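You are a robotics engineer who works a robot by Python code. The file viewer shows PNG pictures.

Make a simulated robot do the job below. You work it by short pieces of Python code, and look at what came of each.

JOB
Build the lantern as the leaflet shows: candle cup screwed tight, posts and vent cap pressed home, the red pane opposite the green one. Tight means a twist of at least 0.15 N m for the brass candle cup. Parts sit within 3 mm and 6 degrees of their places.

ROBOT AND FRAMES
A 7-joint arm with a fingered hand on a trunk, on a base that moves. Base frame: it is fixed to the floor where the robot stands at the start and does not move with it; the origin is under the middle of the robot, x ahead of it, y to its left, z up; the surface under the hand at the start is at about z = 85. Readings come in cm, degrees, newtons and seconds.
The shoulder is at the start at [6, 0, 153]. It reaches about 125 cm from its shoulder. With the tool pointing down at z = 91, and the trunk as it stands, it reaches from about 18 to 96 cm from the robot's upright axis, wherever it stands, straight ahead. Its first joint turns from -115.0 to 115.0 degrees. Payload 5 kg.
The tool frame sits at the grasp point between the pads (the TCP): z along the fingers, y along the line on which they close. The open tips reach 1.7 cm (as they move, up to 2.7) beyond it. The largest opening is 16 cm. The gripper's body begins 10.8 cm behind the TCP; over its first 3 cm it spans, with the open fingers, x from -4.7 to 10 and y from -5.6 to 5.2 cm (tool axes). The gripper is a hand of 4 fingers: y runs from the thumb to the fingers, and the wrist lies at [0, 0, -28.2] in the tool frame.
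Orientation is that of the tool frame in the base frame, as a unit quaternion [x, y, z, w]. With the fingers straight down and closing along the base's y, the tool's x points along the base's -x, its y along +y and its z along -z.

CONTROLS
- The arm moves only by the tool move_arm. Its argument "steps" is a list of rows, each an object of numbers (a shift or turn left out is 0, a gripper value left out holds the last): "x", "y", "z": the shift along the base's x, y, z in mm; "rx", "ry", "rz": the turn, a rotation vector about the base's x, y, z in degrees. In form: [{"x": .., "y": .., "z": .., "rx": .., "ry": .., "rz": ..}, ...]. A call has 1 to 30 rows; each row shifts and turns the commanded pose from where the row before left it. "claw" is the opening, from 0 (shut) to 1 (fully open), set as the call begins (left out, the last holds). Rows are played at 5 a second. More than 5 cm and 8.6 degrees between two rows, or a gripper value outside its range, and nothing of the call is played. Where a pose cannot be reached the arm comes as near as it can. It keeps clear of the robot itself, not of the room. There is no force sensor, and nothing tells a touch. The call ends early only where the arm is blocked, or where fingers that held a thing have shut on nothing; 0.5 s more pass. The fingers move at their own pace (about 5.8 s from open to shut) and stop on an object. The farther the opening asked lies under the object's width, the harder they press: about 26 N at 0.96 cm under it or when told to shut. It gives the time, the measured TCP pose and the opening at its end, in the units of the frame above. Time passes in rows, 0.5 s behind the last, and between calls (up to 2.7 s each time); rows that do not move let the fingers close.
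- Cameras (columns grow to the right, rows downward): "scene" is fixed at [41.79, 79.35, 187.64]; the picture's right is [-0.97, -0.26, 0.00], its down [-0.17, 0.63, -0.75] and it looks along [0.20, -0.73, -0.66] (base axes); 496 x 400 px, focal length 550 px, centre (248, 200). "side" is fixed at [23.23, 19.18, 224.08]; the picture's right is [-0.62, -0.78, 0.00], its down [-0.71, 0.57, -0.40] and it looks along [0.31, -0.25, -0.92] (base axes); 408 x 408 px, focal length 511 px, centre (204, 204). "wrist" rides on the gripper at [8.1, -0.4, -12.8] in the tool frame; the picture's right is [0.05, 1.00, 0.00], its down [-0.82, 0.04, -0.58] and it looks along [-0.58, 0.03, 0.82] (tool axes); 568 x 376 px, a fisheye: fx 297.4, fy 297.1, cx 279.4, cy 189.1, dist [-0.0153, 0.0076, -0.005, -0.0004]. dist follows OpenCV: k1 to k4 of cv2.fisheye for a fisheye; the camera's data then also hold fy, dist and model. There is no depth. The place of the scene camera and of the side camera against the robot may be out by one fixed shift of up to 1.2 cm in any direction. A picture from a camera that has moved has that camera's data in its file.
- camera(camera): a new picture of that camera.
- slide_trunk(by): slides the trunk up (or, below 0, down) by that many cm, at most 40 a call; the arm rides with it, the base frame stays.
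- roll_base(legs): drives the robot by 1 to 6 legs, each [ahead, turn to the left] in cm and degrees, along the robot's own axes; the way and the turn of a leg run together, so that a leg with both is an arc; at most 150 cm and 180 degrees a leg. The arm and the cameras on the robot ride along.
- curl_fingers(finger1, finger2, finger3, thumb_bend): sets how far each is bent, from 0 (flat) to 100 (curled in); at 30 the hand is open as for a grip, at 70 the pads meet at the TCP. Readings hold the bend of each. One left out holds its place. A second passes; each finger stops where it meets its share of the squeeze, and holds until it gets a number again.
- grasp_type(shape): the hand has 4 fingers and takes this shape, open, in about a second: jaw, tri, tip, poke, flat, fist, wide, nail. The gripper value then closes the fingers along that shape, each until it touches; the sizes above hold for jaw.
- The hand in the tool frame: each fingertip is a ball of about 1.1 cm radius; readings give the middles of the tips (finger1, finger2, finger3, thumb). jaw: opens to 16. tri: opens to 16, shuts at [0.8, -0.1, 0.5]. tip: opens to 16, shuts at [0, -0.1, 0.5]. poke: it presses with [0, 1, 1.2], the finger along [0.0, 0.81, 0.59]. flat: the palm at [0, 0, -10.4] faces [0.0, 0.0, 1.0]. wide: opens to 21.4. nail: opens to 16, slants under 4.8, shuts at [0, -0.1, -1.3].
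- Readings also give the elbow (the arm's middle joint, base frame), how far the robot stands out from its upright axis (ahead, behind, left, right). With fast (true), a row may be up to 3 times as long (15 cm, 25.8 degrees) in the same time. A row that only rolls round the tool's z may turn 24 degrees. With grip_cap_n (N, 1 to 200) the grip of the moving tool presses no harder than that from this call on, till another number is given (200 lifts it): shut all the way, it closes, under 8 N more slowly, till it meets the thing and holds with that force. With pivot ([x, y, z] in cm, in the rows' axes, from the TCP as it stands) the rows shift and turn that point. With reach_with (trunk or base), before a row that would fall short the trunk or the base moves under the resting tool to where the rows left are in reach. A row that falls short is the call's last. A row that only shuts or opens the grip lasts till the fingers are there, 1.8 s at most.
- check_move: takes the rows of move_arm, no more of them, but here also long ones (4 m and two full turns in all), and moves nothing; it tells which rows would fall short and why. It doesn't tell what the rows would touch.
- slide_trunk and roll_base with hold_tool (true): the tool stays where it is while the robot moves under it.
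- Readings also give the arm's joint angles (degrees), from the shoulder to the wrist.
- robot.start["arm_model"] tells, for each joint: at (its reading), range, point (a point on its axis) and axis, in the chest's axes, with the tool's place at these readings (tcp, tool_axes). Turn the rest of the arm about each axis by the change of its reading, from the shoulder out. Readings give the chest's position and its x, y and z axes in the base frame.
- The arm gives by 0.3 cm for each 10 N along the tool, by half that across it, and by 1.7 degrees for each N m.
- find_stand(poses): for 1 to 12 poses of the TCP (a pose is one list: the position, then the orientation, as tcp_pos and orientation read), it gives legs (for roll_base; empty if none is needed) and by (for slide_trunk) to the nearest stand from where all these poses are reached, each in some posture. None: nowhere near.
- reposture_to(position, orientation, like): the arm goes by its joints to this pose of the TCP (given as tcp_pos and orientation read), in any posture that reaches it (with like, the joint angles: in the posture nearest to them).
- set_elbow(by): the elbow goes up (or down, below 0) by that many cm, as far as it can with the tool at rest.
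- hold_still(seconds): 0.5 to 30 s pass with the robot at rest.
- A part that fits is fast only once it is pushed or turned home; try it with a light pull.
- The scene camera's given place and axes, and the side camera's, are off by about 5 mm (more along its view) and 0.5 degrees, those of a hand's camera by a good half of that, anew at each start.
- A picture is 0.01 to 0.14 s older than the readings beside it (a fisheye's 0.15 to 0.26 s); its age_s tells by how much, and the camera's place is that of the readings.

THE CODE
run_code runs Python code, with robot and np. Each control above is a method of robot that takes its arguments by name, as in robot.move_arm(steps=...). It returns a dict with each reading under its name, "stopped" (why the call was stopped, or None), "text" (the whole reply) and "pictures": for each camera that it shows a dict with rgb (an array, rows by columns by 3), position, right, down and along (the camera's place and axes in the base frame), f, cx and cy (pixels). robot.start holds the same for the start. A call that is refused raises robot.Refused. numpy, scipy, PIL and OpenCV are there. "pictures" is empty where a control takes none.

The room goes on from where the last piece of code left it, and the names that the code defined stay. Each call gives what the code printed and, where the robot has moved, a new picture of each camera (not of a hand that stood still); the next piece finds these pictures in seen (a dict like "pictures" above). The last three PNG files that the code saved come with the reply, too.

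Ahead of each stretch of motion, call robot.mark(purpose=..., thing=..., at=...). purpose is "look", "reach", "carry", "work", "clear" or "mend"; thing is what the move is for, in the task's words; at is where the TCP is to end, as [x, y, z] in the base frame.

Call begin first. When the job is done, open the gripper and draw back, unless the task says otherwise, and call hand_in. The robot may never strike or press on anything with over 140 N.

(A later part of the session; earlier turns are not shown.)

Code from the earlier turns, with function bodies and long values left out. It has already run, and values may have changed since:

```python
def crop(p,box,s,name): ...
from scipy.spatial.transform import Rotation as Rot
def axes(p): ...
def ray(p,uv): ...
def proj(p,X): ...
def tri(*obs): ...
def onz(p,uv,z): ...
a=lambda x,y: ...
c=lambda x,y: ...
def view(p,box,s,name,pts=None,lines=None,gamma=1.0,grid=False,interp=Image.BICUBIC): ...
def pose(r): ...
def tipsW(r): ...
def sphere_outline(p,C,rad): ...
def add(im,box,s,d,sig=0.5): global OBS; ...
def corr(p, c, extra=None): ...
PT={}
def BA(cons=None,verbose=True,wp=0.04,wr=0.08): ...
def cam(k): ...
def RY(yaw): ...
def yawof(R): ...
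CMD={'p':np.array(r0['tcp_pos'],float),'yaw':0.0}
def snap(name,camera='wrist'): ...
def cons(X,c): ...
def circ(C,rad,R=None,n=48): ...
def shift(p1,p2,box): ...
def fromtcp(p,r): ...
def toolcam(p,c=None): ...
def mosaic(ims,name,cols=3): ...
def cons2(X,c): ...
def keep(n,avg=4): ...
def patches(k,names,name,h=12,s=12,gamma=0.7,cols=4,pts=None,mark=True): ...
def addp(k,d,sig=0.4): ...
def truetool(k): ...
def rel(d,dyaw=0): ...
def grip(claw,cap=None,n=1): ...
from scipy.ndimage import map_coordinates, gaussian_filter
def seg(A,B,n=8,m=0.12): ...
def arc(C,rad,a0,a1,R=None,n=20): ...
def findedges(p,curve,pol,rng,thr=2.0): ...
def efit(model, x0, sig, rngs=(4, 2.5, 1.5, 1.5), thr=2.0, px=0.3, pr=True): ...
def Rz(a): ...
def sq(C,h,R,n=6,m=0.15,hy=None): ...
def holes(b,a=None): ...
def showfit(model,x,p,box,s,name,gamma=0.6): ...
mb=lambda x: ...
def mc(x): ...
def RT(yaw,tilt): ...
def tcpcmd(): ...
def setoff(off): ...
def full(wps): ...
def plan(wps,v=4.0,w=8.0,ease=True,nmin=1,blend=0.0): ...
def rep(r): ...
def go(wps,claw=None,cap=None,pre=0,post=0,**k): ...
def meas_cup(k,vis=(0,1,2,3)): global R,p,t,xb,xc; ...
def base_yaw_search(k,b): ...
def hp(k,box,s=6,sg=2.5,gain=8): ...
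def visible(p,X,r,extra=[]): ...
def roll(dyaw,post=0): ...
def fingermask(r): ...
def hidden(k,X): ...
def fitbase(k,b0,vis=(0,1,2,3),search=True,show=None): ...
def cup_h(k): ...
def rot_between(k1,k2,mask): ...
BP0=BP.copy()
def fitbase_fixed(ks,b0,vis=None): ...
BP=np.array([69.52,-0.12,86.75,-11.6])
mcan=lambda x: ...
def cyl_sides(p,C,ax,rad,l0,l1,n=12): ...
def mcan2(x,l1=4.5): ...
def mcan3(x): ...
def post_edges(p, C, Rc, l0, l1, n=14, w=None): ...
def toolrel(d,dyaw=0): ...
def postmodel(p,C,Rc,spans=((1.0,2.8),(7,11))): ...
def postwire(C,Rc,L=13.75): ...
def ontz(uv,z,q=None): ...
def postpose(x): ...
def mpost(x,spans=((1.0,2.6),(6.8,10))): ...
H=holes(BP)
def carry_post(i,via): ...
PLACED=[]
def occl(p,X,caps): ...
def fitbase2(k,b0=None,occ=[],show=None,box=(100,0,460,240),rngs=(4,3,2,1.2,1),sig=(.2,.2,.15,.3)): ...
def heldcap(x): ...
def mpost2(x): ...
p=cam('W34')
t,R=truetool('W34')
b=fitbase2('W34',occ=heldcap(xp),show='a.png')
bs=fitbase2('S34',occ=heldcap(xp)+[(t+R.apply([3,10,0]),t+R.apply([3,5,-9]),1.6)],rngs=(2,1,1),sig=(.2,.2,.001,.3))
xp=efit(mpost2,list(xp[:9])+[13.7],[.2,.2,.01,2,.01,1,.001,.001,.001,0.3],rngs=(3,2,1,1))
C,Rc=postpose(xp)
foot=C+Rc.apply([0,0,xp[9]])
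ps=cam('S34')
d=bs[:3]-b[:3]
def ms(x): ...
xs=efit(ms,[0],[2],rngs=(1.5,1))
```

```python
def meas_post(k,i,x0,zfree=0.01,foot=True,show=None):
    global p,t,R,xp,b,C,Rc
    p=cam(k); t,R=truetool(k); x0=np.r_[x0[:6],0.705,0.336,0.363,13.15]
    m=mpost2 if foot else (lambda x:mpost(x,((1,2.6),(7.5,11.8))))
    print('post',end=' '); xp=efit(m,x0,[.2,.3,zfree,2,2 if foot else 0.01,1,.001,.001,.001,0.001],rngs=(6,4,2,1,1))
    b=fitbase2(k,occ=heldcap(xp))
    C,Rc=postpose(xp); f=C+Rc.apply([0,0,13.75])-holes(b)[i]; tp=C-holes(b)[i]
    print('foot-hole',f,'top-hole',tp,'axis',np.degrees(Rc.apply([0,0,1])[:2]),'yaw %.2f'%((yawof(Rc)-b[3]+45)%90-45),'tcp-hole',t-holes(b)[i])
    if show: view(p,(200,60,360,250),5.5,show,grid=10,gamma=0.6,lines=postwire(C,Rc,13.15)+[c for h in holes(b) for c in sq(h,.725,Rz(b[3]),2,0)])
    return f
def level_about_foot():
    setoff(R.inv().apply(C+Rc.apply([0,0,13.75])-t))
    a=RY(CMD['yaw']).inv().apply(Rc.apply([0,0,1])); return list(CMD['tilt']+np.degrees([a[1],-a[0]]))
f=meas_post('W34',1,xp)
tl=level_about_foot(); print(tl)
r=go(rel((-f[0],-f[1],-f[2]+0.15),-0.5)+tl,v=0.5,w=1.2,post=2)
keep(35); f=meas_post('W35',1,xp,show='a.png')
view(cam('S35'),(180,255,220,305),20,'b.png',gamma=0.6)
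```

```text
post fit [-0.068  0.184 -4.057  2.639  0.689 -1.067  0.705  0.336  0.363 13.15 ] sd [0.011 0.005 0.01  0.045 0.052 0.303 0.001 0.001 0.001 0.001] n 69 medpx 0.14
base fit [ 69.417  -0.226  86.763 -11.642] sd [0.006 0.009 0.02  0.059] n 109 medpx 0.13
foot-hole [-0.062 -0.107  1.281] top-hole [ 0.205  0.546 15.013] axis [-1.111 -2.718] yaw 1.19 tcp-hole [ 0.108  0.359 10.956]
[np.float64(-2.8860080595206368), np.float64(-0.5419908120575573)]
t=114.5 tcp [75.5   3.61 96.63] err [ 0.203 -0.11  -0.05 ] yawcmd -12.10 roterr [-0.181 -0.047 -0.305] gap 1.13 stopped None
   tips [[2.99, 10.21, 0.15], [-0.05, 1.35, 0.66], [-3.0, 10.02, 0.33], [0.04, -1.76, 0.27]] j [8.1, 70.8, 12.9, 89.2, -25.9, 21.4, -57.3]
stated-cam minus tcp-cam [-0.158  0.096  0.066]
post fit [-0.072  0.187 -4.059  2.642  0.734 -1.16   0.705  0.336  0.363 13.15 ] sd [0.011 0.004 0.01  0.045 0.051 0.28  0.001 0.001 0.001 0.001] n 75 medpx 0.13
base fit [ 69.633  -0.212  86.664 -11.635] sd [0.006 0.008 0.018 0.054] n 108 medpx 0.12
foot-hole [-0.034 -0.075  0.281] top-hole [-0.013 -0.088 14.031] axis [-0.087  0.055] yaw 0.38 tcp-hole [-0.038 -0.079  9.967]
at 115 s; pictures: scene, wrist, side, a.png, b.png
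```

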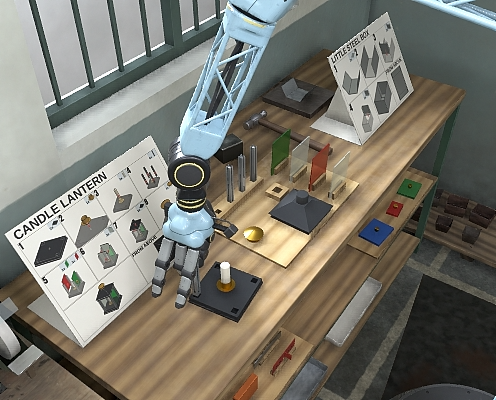

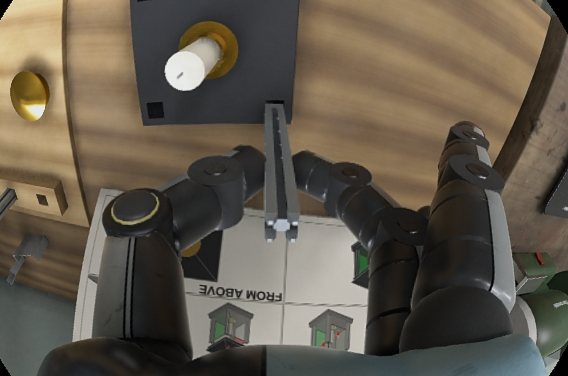

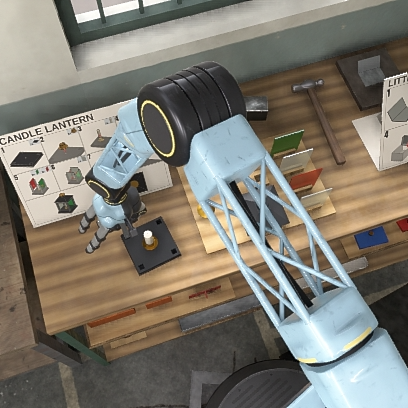

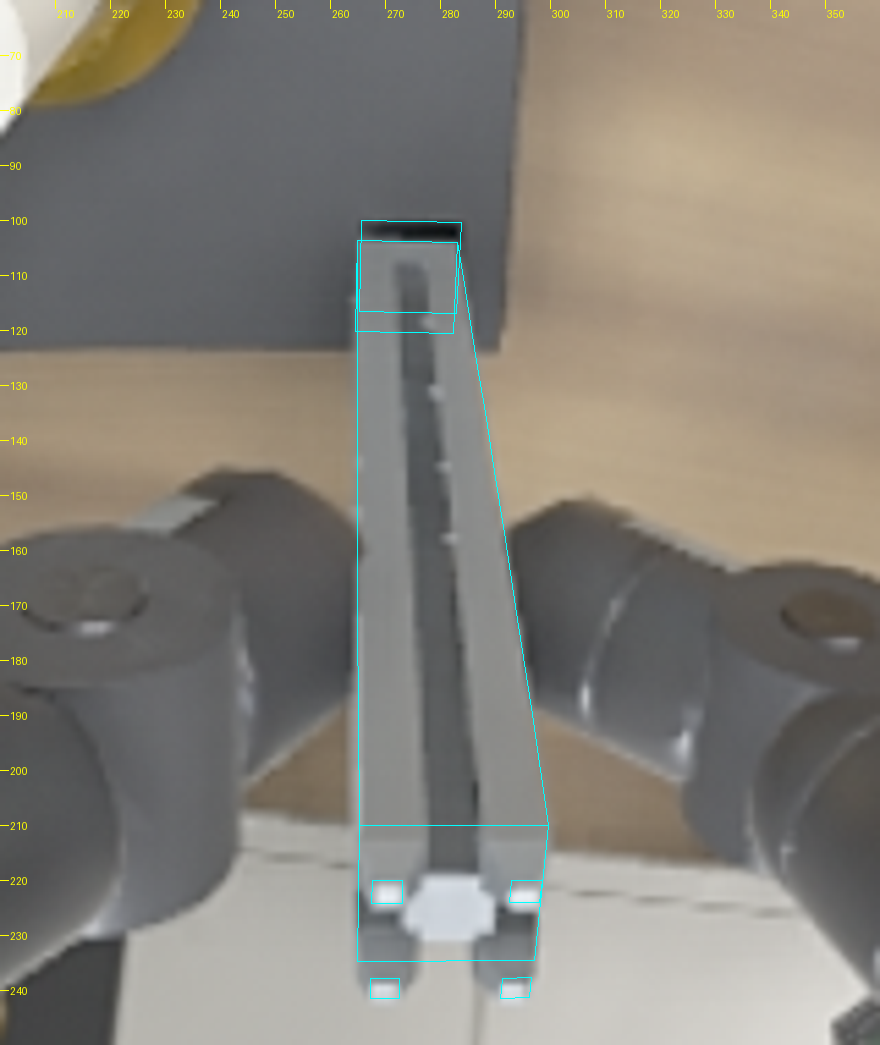

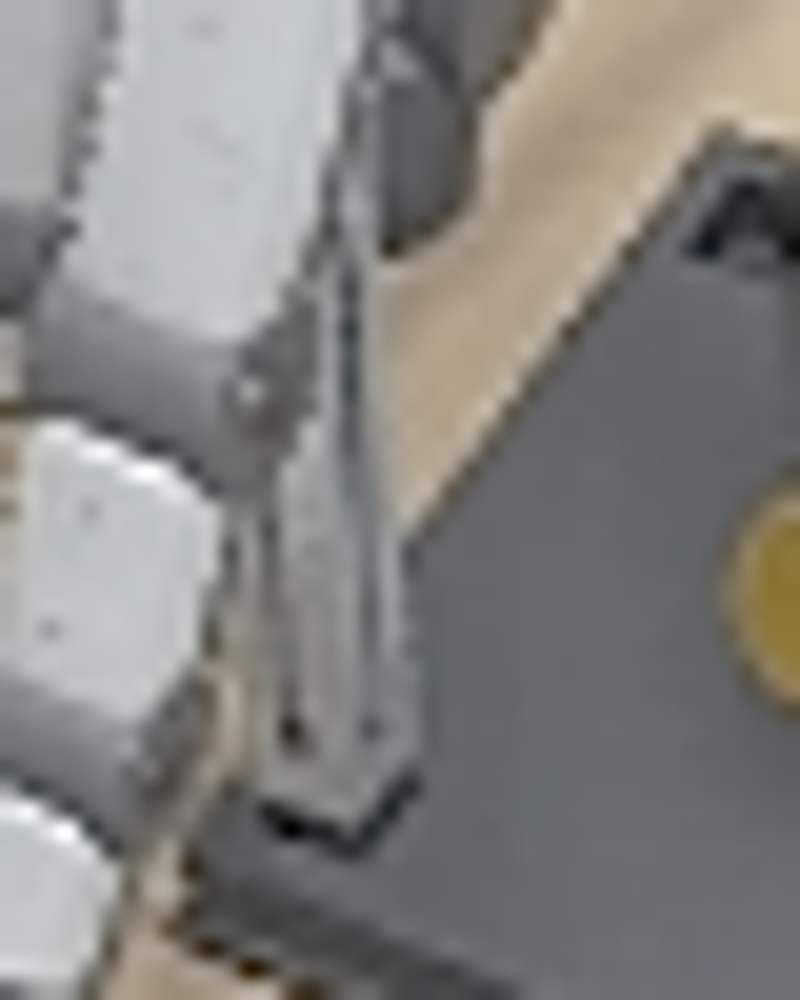

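```python
h=holes(BP)[1]; robot.mark(purpose='work',thing='post',at=[h[0],h[1],95.25])
r=go([rel((0.03,0.06,-0.2)),rel((0.03,0.06,-1.7))],v=0.35,post=2)
keep(36); f=meas_post('W36',1,xp,foot=False,show='a.png')
```

```text
t=116.4 tcp [75.4   3.77 95.15] err [ 0.073 -0.01   0.17 ] yawcmd -12.10 roterr [-0.079 -0.173 -0.307] gap 1.15 stopped None
   tips [[2.99, 10.21, 0.15], [-0.05, 1.35, 0.66], [-3.0, 10.02, 0.33], [0.04, -1.76, 0.27]] j [7.8, 72.4, 12.6, 88.0, -26.0, 20.9, -57.2]
stated-cam minus tcp-cam [-0.02   0.238  0.043]
post fit [-0.158  0.208 -4.059  2.661  0.734  0.123  0.705  0.336  0.363 13.15 ] sd [0.011 0.004 0.01  0.045 0.01  0.303 0.001 0.001 0.001 0.001] n 65 medpx 0.13
base fit [ 69.521  -0.112  86.687 -11.693] sd [0.006 0.007 0.016 0.061] n 99 medpx 0.13
foot-hole [ 0.064  0.011 -1.228] top-hole [ 0.067 -0.027 12.522] axis [-0.013  0.158] yaw -0.87 tcp-hole [-0.042 -0.012  8.456]
at 116 s; pictures: scene, wrist, side, a.png
```

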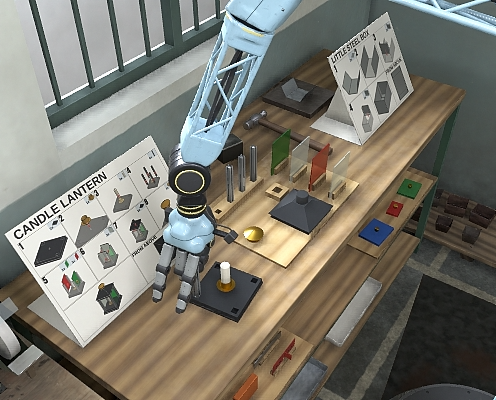

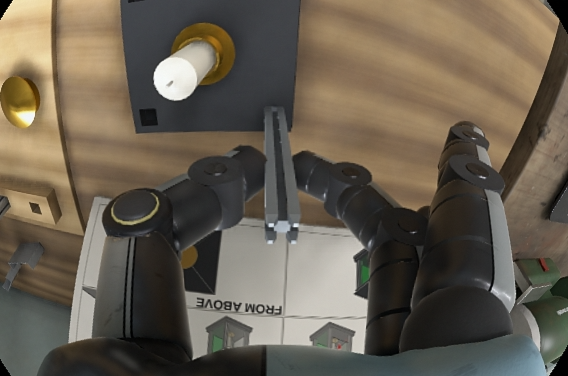

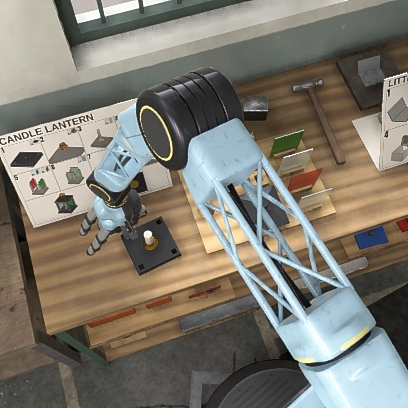

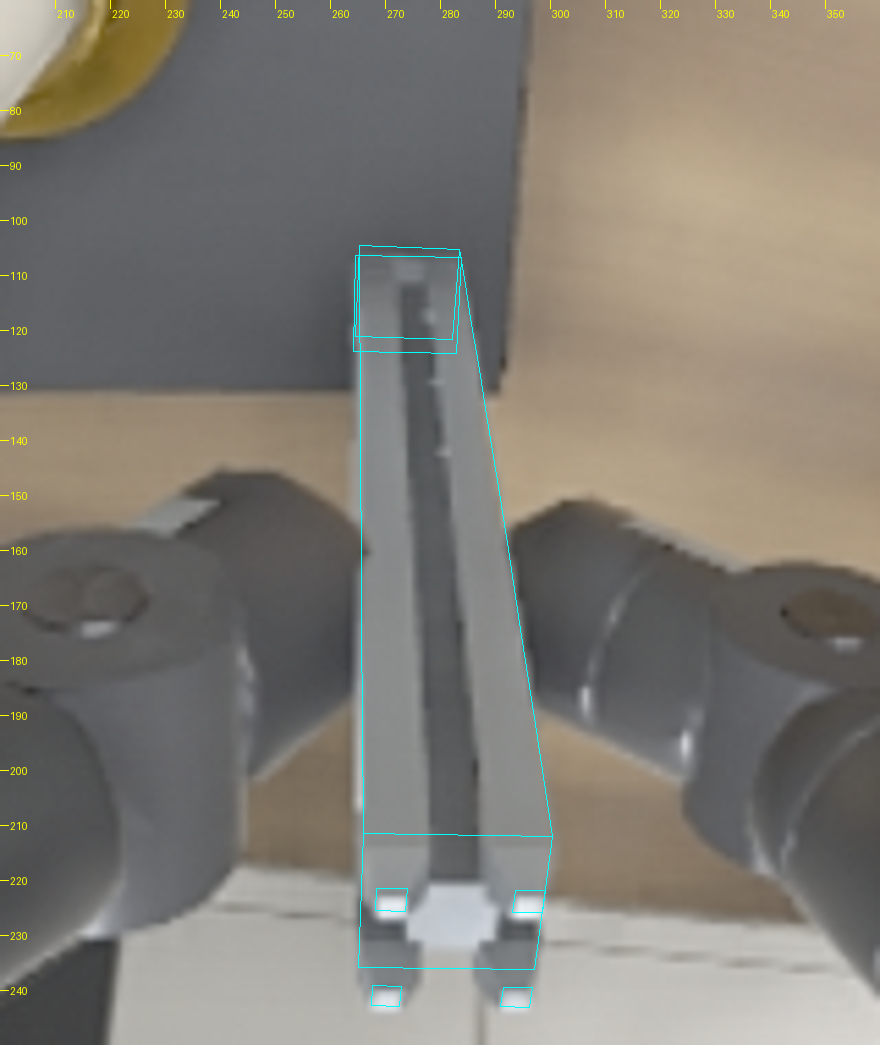

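```python
def post_h(k,i):
    p=cam(k); t,R=truetool(k); b=fitbase2(k,occ=heldcap(xp)); h=holes(b)[i]
    yaw=b[3]+90*np.round((yawof(R)-b[3])/90); Rc=RY(yaw)
    m=lambda x:[(p,seg(h+[0,0,x[0]]+Rc.apply([s_*.336,-.15,.363]),h+[0,0,x[0]]+Rc.apply([s_*.336,.15,.363]),6,0.05),0) for s_ in (1,-1)]
    g=gaussian_filter(np.asarray(p['rgb'],float).mean(2),0.6)
    def sc(z):
        U=proj(p,m([z])[0][1]); f=lambda d:map_coordinates(g,(U+[0,d]-0.5).T[::-1],order=1).mean(); return f(1)-f(-1)
    z=max(np.arange(12.3,13.3,0.005),key=sc)
    print(k,'post top %.3f'%z,'tcp-hole',t-h); return z,t-h
post_h('W36',1)
r=go(rel((0,0,-0.8)),cap=200,v=0.3,pre=1,post=2)
keep(37); post_h('W37',1)
```

```text
base fit [ 69.521  -0.112  86.687 -11.693] sd [0.006 0.007 0.016 0.061] n 99 medpx 0.13
W36 post top 12.585 tcp-hole [-0.042 -0.012  8.456]
t=118.1 tcp [75.45  3.77 94.95] err [ 0.123 -0.01   0.77 ] yawcmd -12.10 roterr [-0.206 -0.278 -0.197] gap 1.26 stopped None
   tips [[2.99, 10.21, 0.15], [0.0, 1.43, 0.5], [-3.08, 9.49, 0.53], [0.0, -1.57, 0.26]] j [7.8, 72.7, 12.6, 87.8, -26.1, 20.8, -57.2]
stated-cam minus tcp-cam [-0.056  0.106 -0.02 ]
base fit [ 69.551  -0.077  86.646 -11.637] sd [0.006 0.007 0.015 0.059] n 98 medpx 0.12
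W37 post top 12.625 tcp-hole [-0.023 -0.039  8.293]
at 118 s; pictures: scene, wrist, side
```

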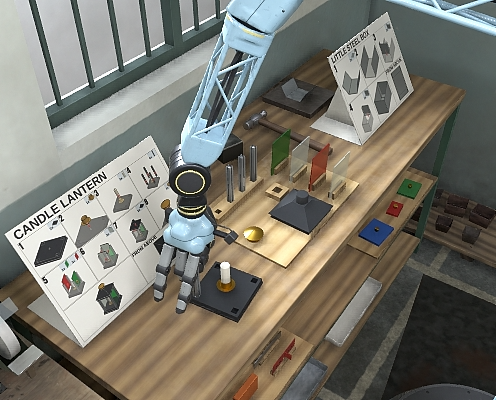

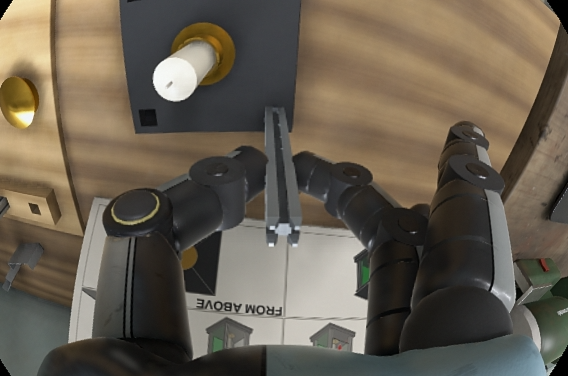

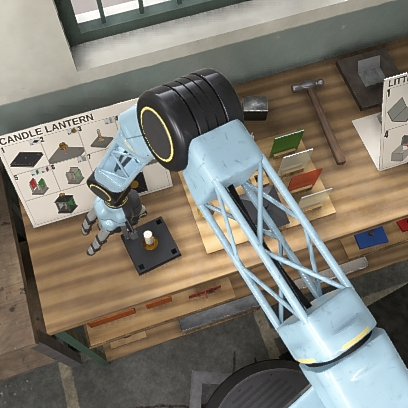

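```python
r=go(rel((0,0,0.8)),v=0.5)
r=go(rel((0,0,0.45)),cap=4,v=0.25,pre=1,post=2)
keep(38); post_h('W38',1)
mosaic([view(cam(k),(250,95,310,255),6,None,gamma=0.6) for k in ('W35','W36','W37','W38')],'a.png',4)
```

```text
t=119.2 tcp [75.54  3.74 95.08] err [ 0.213 -0.04   0.1  ] yawcmd -12.10 roterr [-0.181 -0.047 -0.305] gap 1.19 stopped None
   tips [[2.99, 10.21, 0.15], [0.0, 1.43, 0.5], [-3.08, 9.49, 0.53], [0.0, -1.57, 0.26]] j [7.8, 72.4, 12.6, 88.2, -26.0, 20.7, -57.2]
t=121.0 tcp [75.46  3.73 95.34] err [ 0.133 -0.05  -0.09 ] yawcmd -12.10 roterr [-0.169  0.067 -0.302] gap 0.92 stopped None
   tips [[3.01, 10.95, -0.37], [-0.09, 1.57, 0.65], [-3.0, 10.3, 0.18], [0.03, -1.86, 0.34]] j [7.9, 72.1, 12.7, 88.3, -26.0, 21.0, -57.2]
stated-cam minus tcp-cam [-0.034  0.089 -0.01 ]
base fit [ 69.583  -0.126  86.684 -11.635] sd [0.006 0.008 0.016 0.06 ] n 98 medpx 0.12
W38 post top 12.645 tcp-hole [-0.019 -0.044  8.663]
at 121 s; pictures: scene, wrist, side, a.png
```

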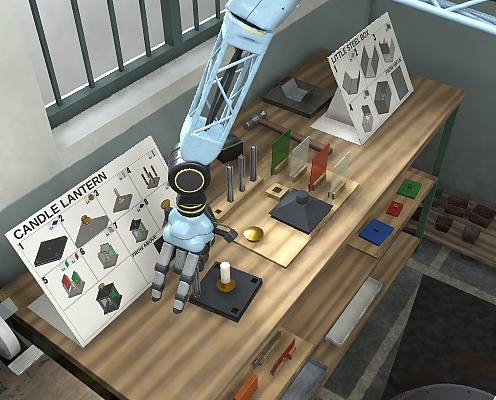

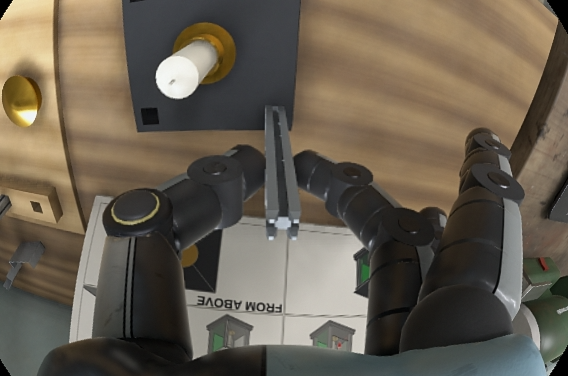

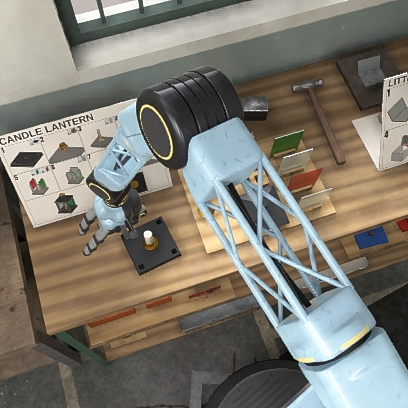

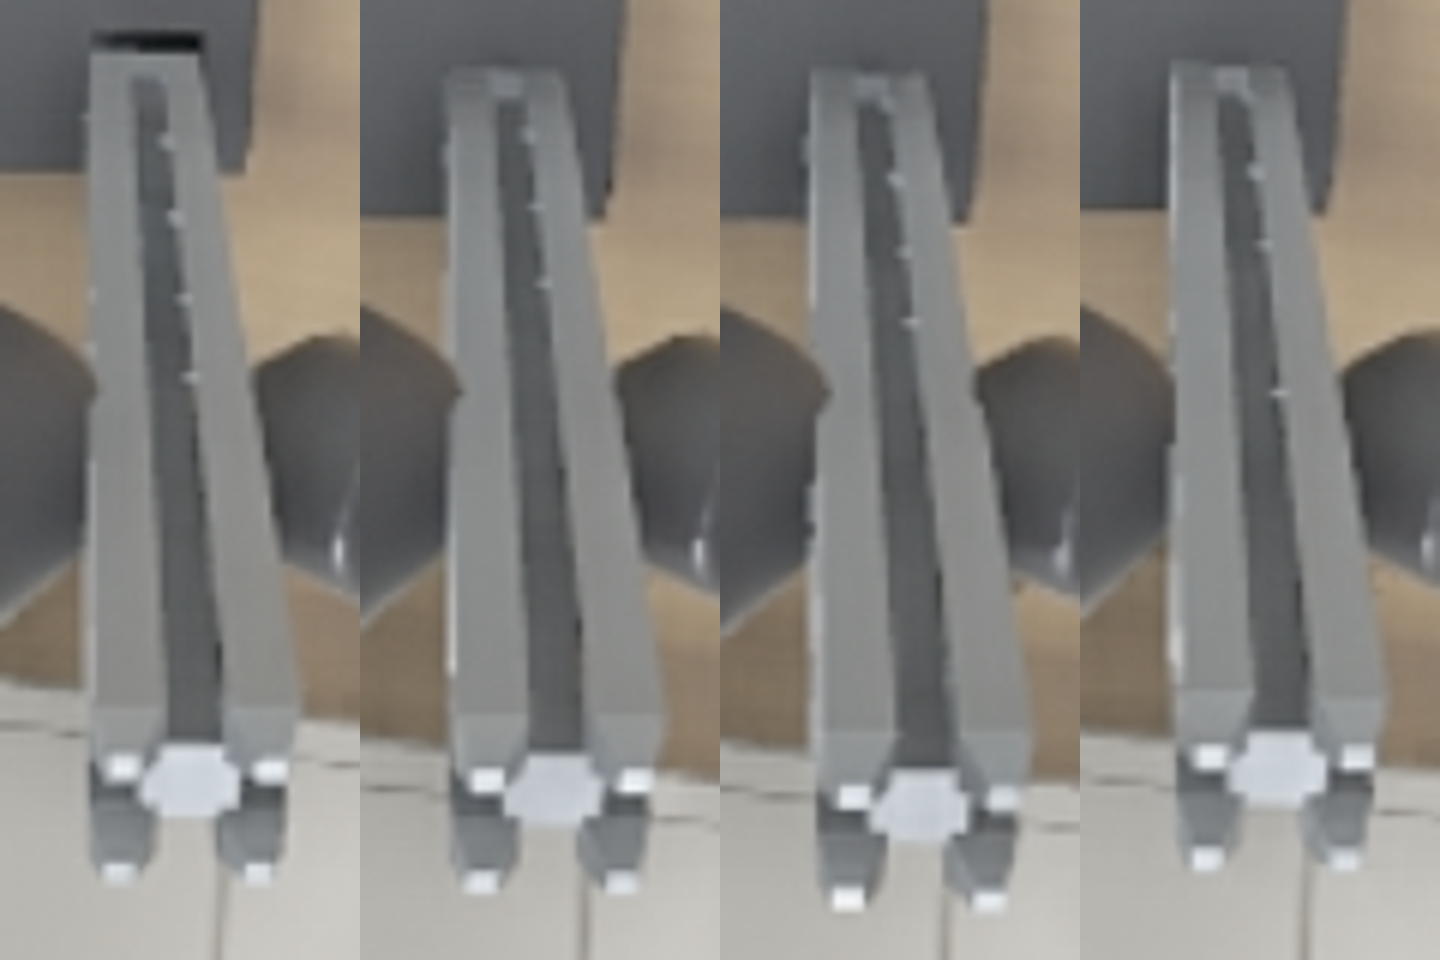

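```python
r=go(rel((0,0,0.5)),v=0.3,post=1)
keep(39); post_h('W39',1)
```

```text
t=122.1 tcp [75.5   3.79 95.66] err [ 0.173  0.01  -0.27 ] yawcmd -12.10 roterr [-0.169  0.067 -0.302] gap 1.04 stopped None
   tips [[3.0, 10.48, 0.03], [-0.01, 1.61, 0.56], [-2.99, 10.49, -0.12], [0.03, -1.86, 0.34]] j [8.0, 71.8, 12.8, 88.4, -26.0, 21.2, -57.3]
stated-cam minus tcp-cam [-0.024  0.069  0.17 ]
base fit [ 69.552  -0.072  86.658 -11.649] sd [0.006 0.008 0.016 0.057] n 98 medpx 0.12
W39 post top 12.620 tcp-hole [ 0.048 -0.033  9.007]
at 122 s; pictures: scene, wrist, side
```

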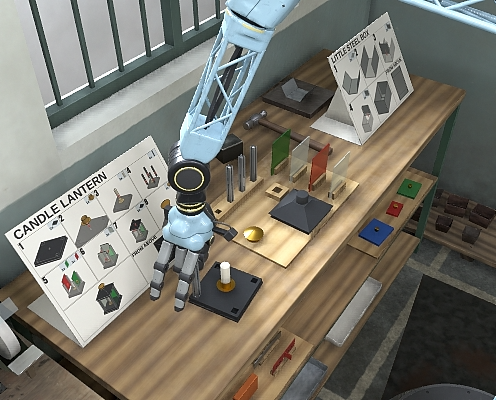

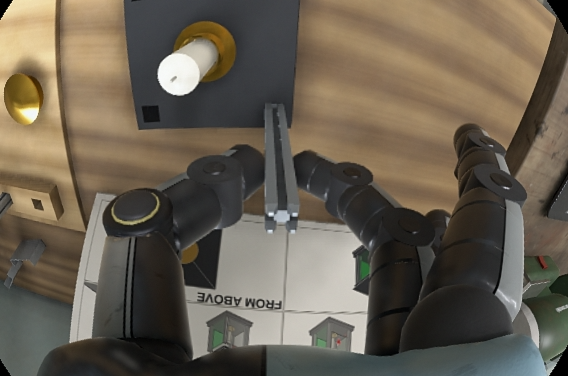

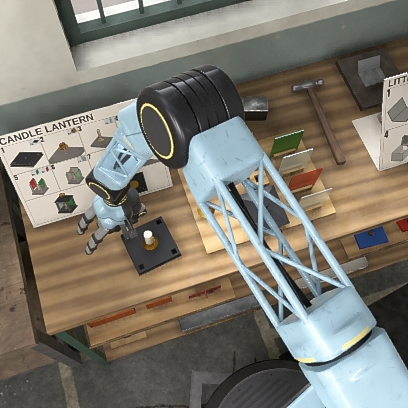

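```python
PLACED.append(1); BP=np.array([69.55,-0.13,86.7,-11.63])
def fetch_post(n,k):
    global p,t,R,xp,r
    robot.mark(purpose='clear',thing='post',at=list(tcpcmd()+[0,0,7]))
    setoff([0,0,0]); r=grip(0.21)
    Pn=PT['post%d'%n]+[-0.24,0.06,0]
    robot.mark(purpose='reach',thing='post',at=[Pn[0],Pn[1],95.6])
    r=go([rel((0,0,9))+[0,0],(Pn[0],Pn[1],105,69.9),(Pn[0],Pn[1],95.6,69.9)],blend=2.8,v=3.3,post=3)
    p=keep(k); t,R=truetool('W%d'%k)
    xp=efit(mpost,[0,-0.1,-4.05,0,0,0,0.698,0.335,0.363],[.3,.3,.01,1,.01,1,.001,.001,.001],rngs=(7,4,2,1,1))
    showfit(mpost,xp,p,(220,60,340,250),6,'a.png',0.8)
fetch_post(2,40)
```

```text
t=123.8 tcp [75.42  3.75 95.96] err [ 0.093 -0.03   0.03 ] yawcmd -12.10 roterr [-0.169  0.067 -0.302] gap 3.28 stopped None
   tips [[3.08, 12.48, -1.59], [0.0, 2.69, 0.56], [-3.04, 12.38, -1.37], [0.03, -2.93, 0.36]] j [8.0, 71.6, 12.8, 88.6, -26.0, 21.1, -57.2]
t=128.4 tcp [ 77.09 -29.38  95.65] err [0.058 0.042 0.05 ] yawcmd 69.90 roterr [-0.131  0.188 -0.104] gap 3.28 stopped None
   tips [[3.0, 12.41, -1.42], [0.0, 2.69, 0.56], [-3.08, 12.44, -1.47], [0.03, -2.93, 0.36]] j [40.9, 81.2, 30.7, 72.2, -51.0, 40.3, -152.2]
stated-cam minus tcp-cam [-0.162 -0.091  0.015]
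fit [ 0.016 -0.136 -4.048  0.029  0.     0.036  0.691  0.335  0.363] sd [0.011 0.011 0.01  0.052 0.01  0.954 0.003 0.001 0.001] n 64 medpx 0.13
at 128 s; pictures: scene, wrist, side, a.png
```

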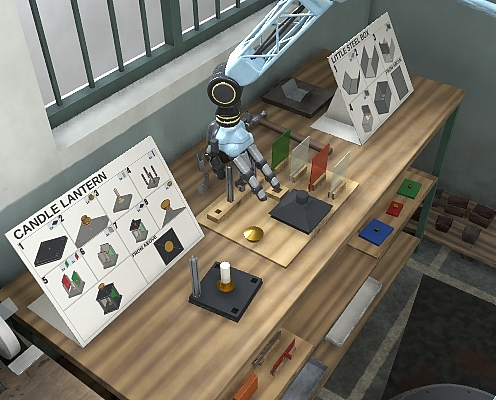

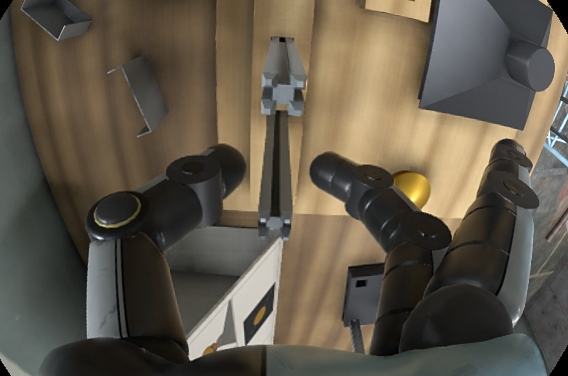

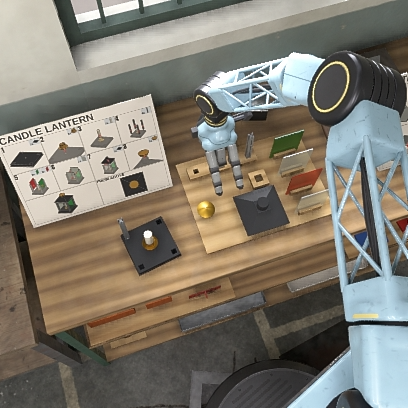

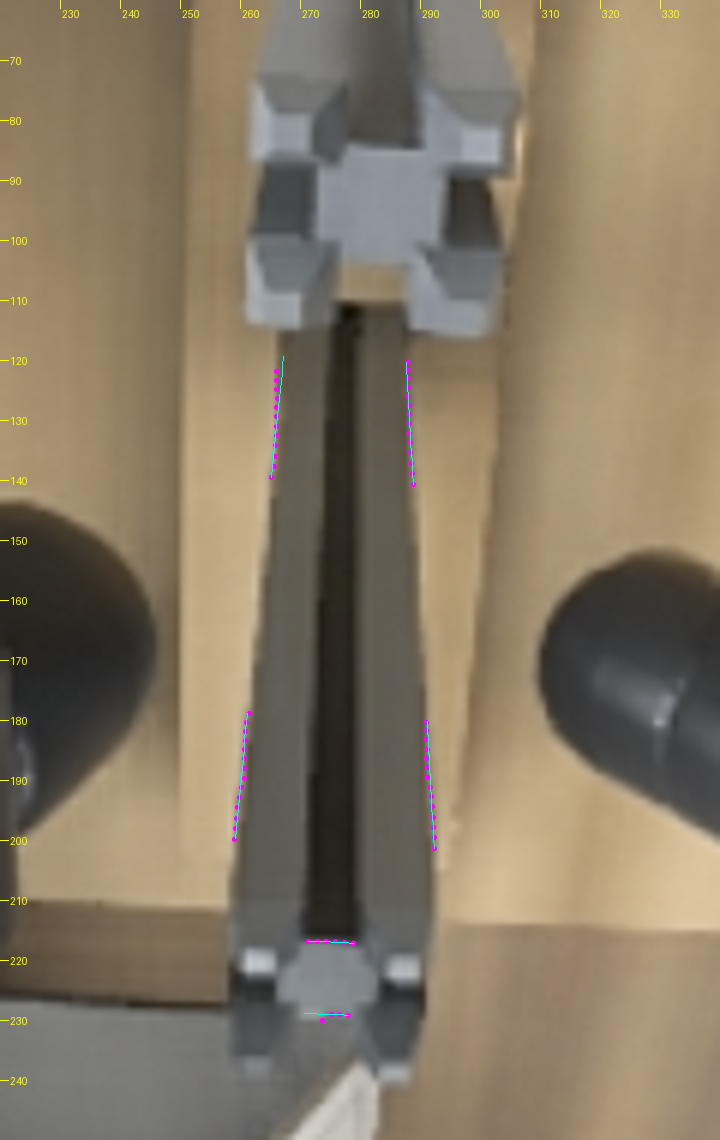

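```python
def carry_post(i,via,k,corr_=(0,0)):
    global r,f
    r=go(toolrel((corr_[0],corr_[1],0)),claw=0,cap=16,post=5); assert 0.7<r['finger_gap']<1.6
    h=holes(BP)[i]; robot.mark(purpose='carry',thing='post',at=[h[0],h[1],96.6])
    r=go([rel((0,0,7))]+via+[(h[0]-0.1,h[1],102,BP[3]-0.3,-2.7,-0.3),(h[0]-0.1,h[1],97.0,BP[3]-0.3)],blend=2.5,v=3,post=3)
    keep(k); f=meas_post('W%d'%k,i,[-0.05,0.18,-4.05,2.6,0.4,-0.5],show='a.png')
    u=np.round(proj(cam('S0'),h)); view(cam('S%d'%k),(u[0]-20,u[1]-40,u[0]+20,u[1]+10),16,'b.png',gamma=0.6)
carry_post(2,[(63.5,-10,102.6,15,-2,-0.2)],41)
```

```text
t=131.3 tcp [ 77.09 -29.37  95.63] err [0.058 0.052 0.03 ] yawcmd 69.90 roterr [-0.131  0.188 -0.104] gap 1.01 stopped None
   tips [[2.99, 9.98, 0.23], [-0.03, 1.41, 0.58], [-2.98, 9.33, 0.46], [0.0, -1.7, 0.3]] j [40.9, 81.3, 30.7, 72.2, -51.0, 40.4, -152.3]
t=136.3 tcp [65.73  5.81 96.96] err [ 0.169  0.035 -0.04 ] yawcmd -11.93 roterr [-0.244  0.037 -0.245] gap 1.01 stopped None
   tips [[3.05, 9.58, 0.54], [-0.03, 1.41, 0.58], [-2.98, 9.33, 0.46], [0.0, -1.7, 0.3]] j [2.4, 66.0, 7.1, 104.4, -22.6, 9.8, -55.0]
stated-cam minus tcp-cam [-0.016  0.177  0.187]
post fit [-0.019  0.192 -4.051  2.703  0.441 -1.463  0.705  0.336  0.363 13.15 ] sd [0.01  0.004 0.01  0.044 0.049 0.267 0.001 0.001 0.001 0.001] n 73 medpx 0.10
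base fit [ 69.482  -0.023  86.701 -12.037] sd [0.012 0.016 0.031 0.071] n 66 medpx 0.12
foot-hole [ 0.042 -0.128  0.56 ] top-hole [ 0.091 -0.078 14.31 ] axis [-0.206 -0.211] yaw 1.35 tcp-hole [ 0.089 -0.096 10.254]
at 136 s; pictures: scene, wrist, side, a.png, b.png
```

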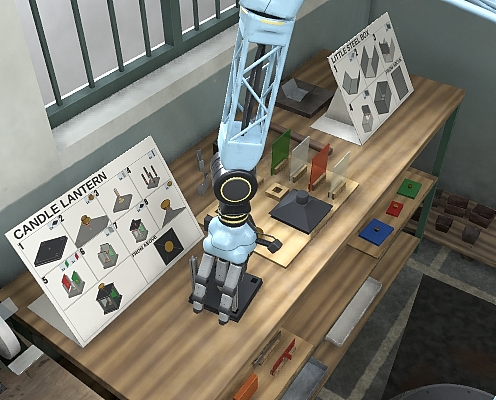

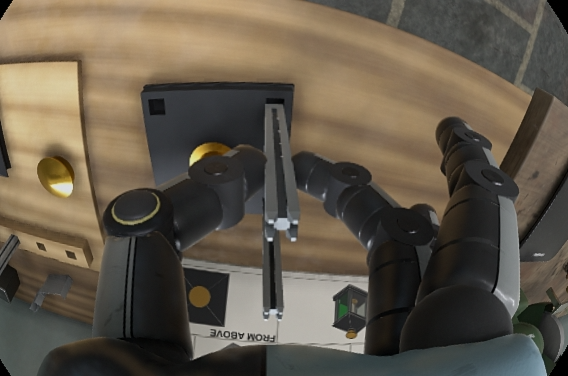

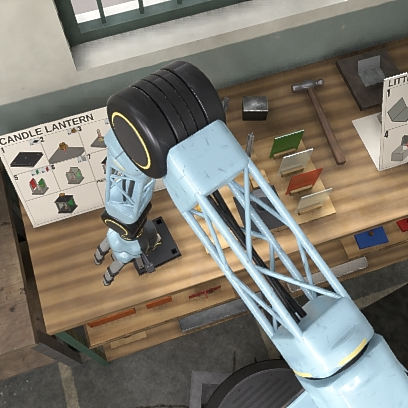

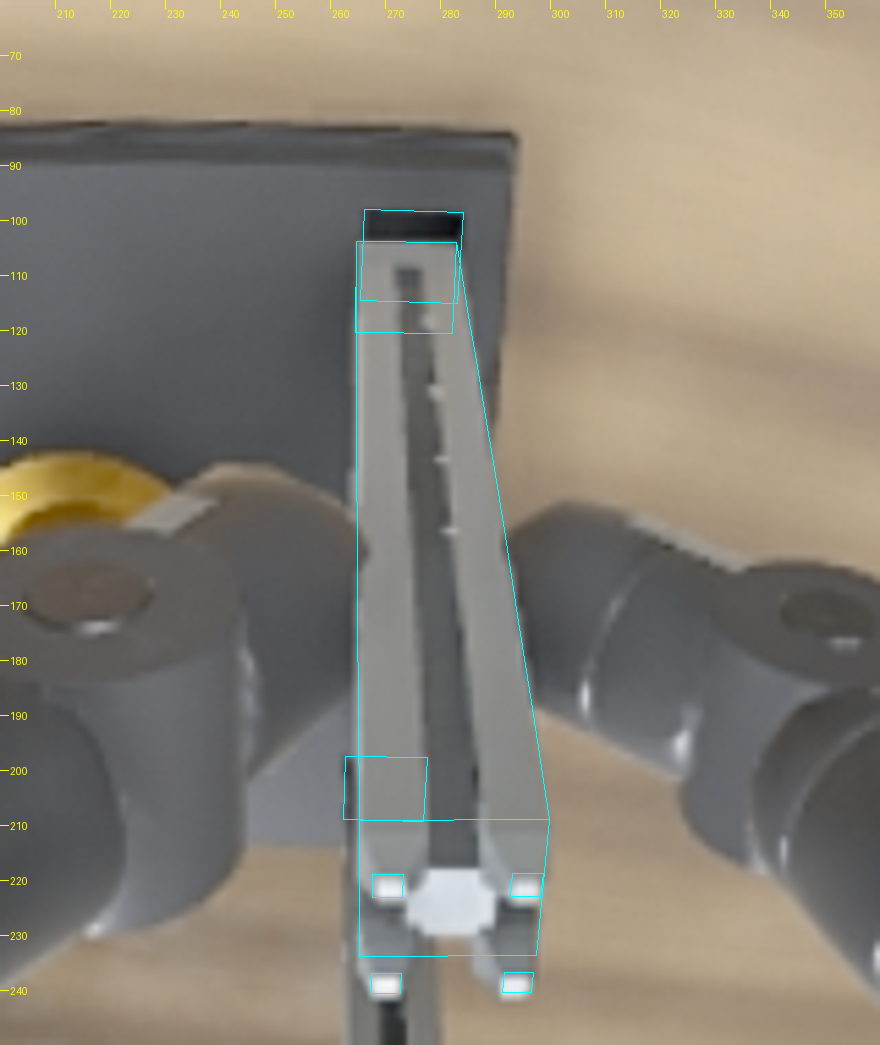

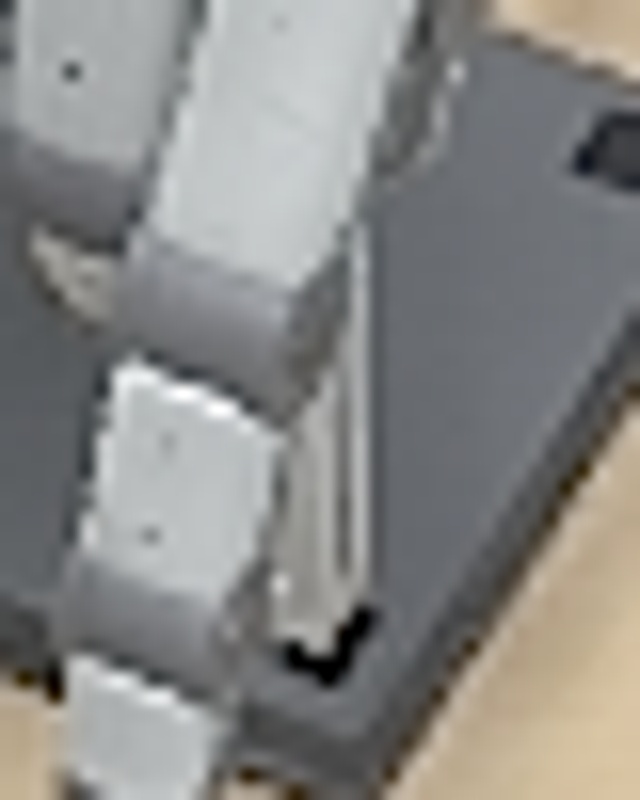

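```python
def seat_post(i,k,dyaw=-0.6):
    global r
    h=holes(BP)[i]; robot.mark(purpose='work',thing='post',at=[h[0],h[1],95.0])
    r=go([rel((-f[0],-f[1],-f[2]+0.1),dyaw),rel((-f[0],-f[1],-f[2]-1.4),dyaw)],v=0.35,post=1)
    keep(k,2); z,d=post_h('W%d'%k,i); assert d[2]<8.8 and z<12.9
    r=go(rel((0,0,-0.85)),cap=200,v=0.3,pre=1,post=1)
    keep(k+1,2); post_h('W%d'%(k+1),i)
    r=go(rel((0,0,0.85)),v=0.5)
    r=go(rel((0,0,0.9)),cap=4,v=0.3,pre=1,post=1)
    keep(k+2); z,d=post_h('W%d'%(k+2),i)
    mosaic([view(cam('W%d'%j),(250,95,310,255),6,None,gamma=0.6) for j in (k-1,k,k+1,k+2)],'a.png',4)
    return z,d
seat_post(2,42)
```

```text
t=138.1 tcp [65.58  5.87 95.13] err [ 0.061 -0.034  0.09 ] yawcmd -12.53 roterr [-0.228  0.163 -0.098] gap 1.06 stopped None
   tips [[3.05, 9.58, 0.54], [-0.03, 1.41, 0.58], [-2.98, 9.33, 0.46], [0.0, -1.7, 0.3]] j [1.9, 67.9, 6.6, 103.2, -22.5, 8.9, -54.5]
stated-cam minus tcp-cam [0.111 0.056 0.039]
base fit [ 69.531  -0.039  86.594 -11.614] sd [0.012 0.016 0.025 0.081] n 57 medpx 0.12
W42 post top 12.620 tcp-hole [-0.061 -0.006  8.535]
t=139.6 tcp [65.72  5.81 95.01] err [ 0.201 -0.094  0.82 ] yawcmd -12.53 roterr [-0.253 -0.062 -0.217] gap 1.11 stopped None
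   tips [[3.05, 9.58, 0.54], [-0.01, 1.39, 0.46], [-2.98, 9.33, 0.46], [-0.06, -1.59, 0.31]] j [1.8, 68.2, 6.5, 103.0, -22.6, 8.7, -54.4]
stated-cam minus tcp-cam [-0.161  0.093 -0.018]
base fit [ 69.663  -0.117  86.631 -11.713] sd [0.01  0.014 0.024 0.07 ] n 57 medpx 0.12
W43 post top 12.570 tcp-hole [-0.059  0.001  8.382]
t=140.7 tcp [65.54  5.86 95.1 ] err [ 0.021 -0.044  0.06 ] yawcmd -12.53 roterr [-0.24   0.052 -0.214] gap 1.09 stopped None
   tips [[3.05, 9.58, 0.54], [-0.01, 1.39, 0.46], [-2.98, 9.33, 0.46], [-0.06, -1.59, 0.31]] j [1.9, 67.9, 6.6, 103.3, -22.6, 8.8, -54.4]
t=142.7 tcp [65.77  5.82 95.85] err [ 0.251 -0.084 -0.09 ] yawcmd -12.53 roterr [-0.24   0.052 -0.214] gap 1.02 stopped None
   tips [[3.02, 10.43, 0.01], [-0.02, 1.49, 0.55], [-2.95, 10.47, 0.0], [0.03, -1.78, 0.36]] j [2.0, 67.3, 6.7, 103.7, -22.6, 9.1, -54.4]
stated-cam minus tcp-cam [-0.086  0.076  0.085]
base fit [ 69.672  -0.108  86.786 -11.755] sd [0.011 0.015 0.025 0.075] n 60 medpx 0.12
W44 post top 12.520 tcp-hole [-0.036  0.006  9.057]
at 143 s; pictures: scene, wrist, side, a.png
```

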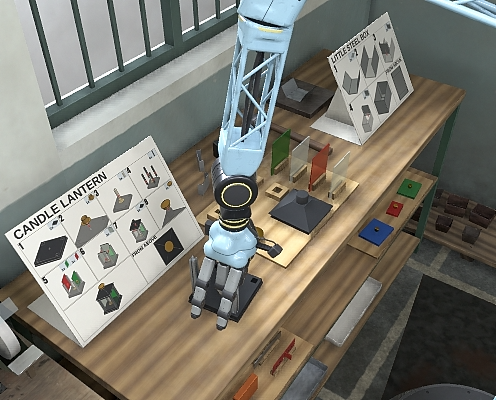

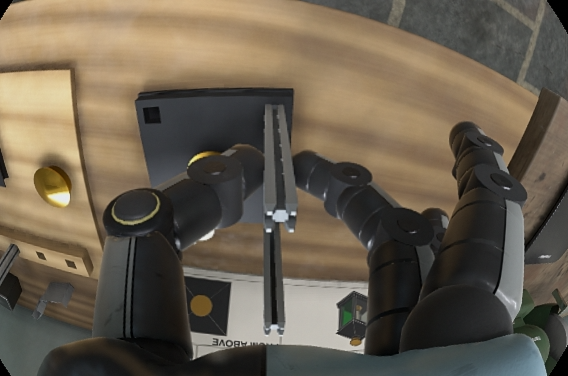

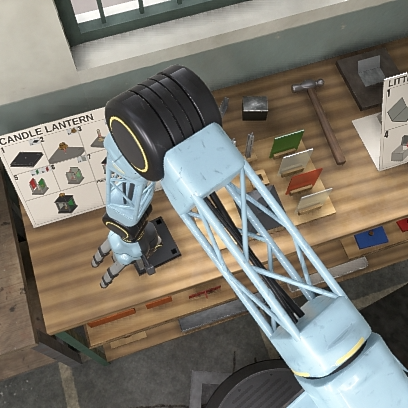

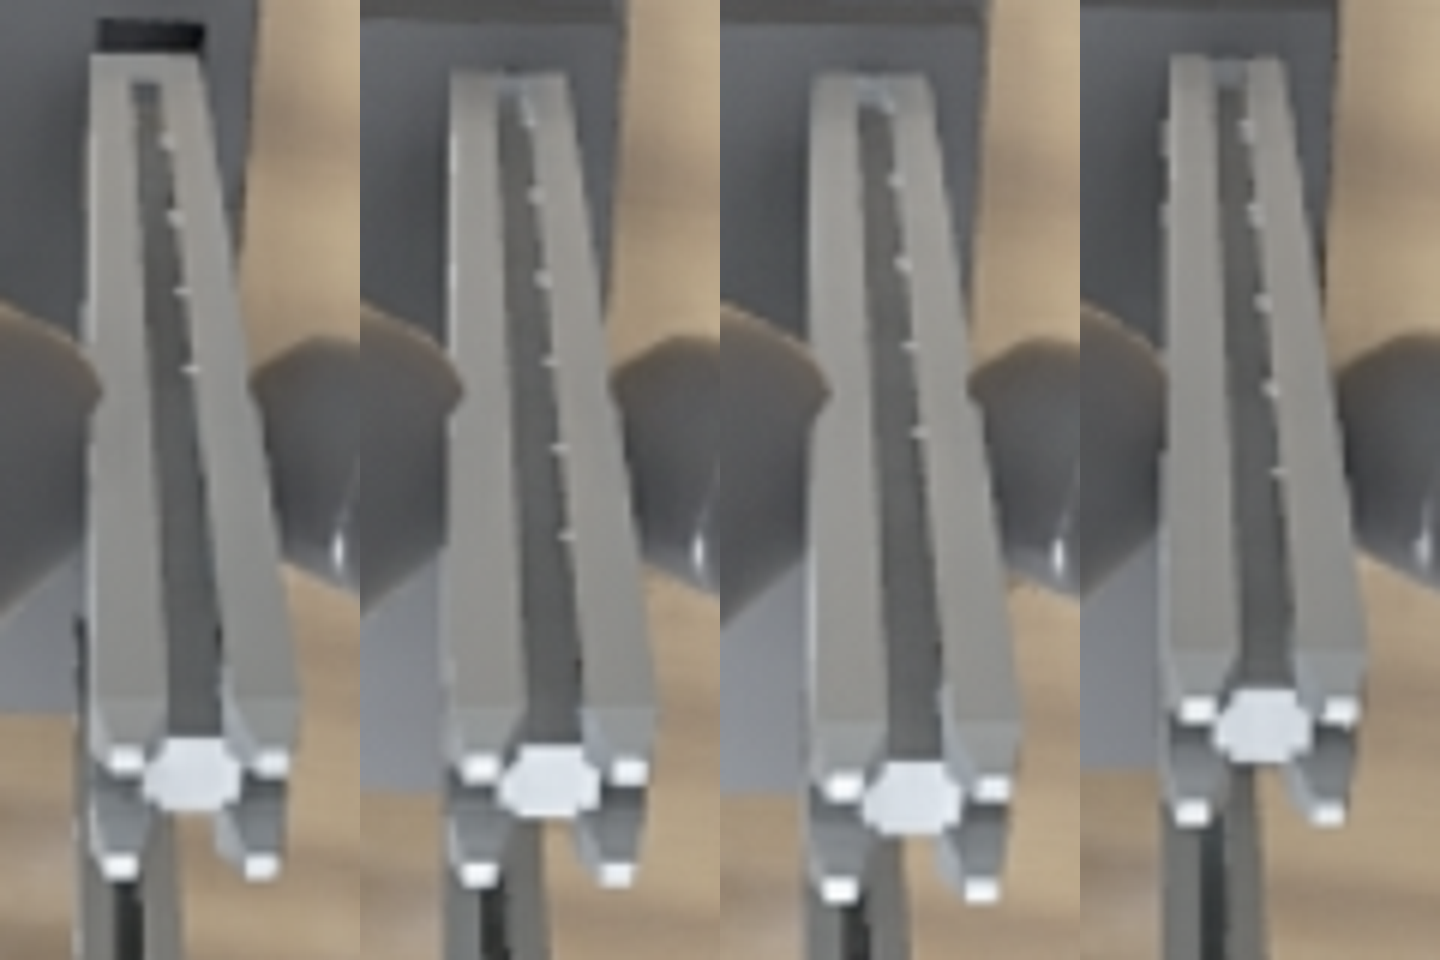

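```python
PLACED.append(2); fetch_post(3,45)
view(p,(330,0,470,90),8,'b.png',gamma=0.7,grid=10)
```

```text
t=144.3 tcp [65.73  5.75 95.98] err [ 0.211 -0.154  0.04 ] yawcmd -12.53 roterr [-0.24   0.052 -0.214] gap 3.11 stopped None
   tips [[2.99, 12.54, -1.51], [-0.02, 2.73, 0.71], [-3.03, 12.48, -1.56], [-0.01, -2.92, 0.49]] j [2.0, 67.1, 6.7, 103.7, -22.6, 9.2, -54.4]
t=149.2 tcp [ 75.35 -34.53  95.41] err [ 0.185 -0.015 -0.19 ] yawcmd 69.90 roterr [-0.16   0.028 -0.01 ] gap 3.15 stopped None
   tips [[2.99, 12.54, -1.51], [-0.02, 2.73, 0.71], [-3.03, 12.48, -1.56], [-0.01, -2.92, 0.49]] j [44.9, 82.0, 31.1, 70.8, -50.9, 40.9, -157.0]
stated-cam minus tcp-cam [-0.079 -0.093  0.097]
fit [-0.04  -0.061 -4.054 -0.042  0.    -0.197  0.707  0.335  0.363] sd [0.013 0.012 0.011 0.056 0.01  1.012 0.003 0.001 0.001] n 67 medpx 0.24
at 149 s; pictures: scene, wrist, side, a.png, b.png
```

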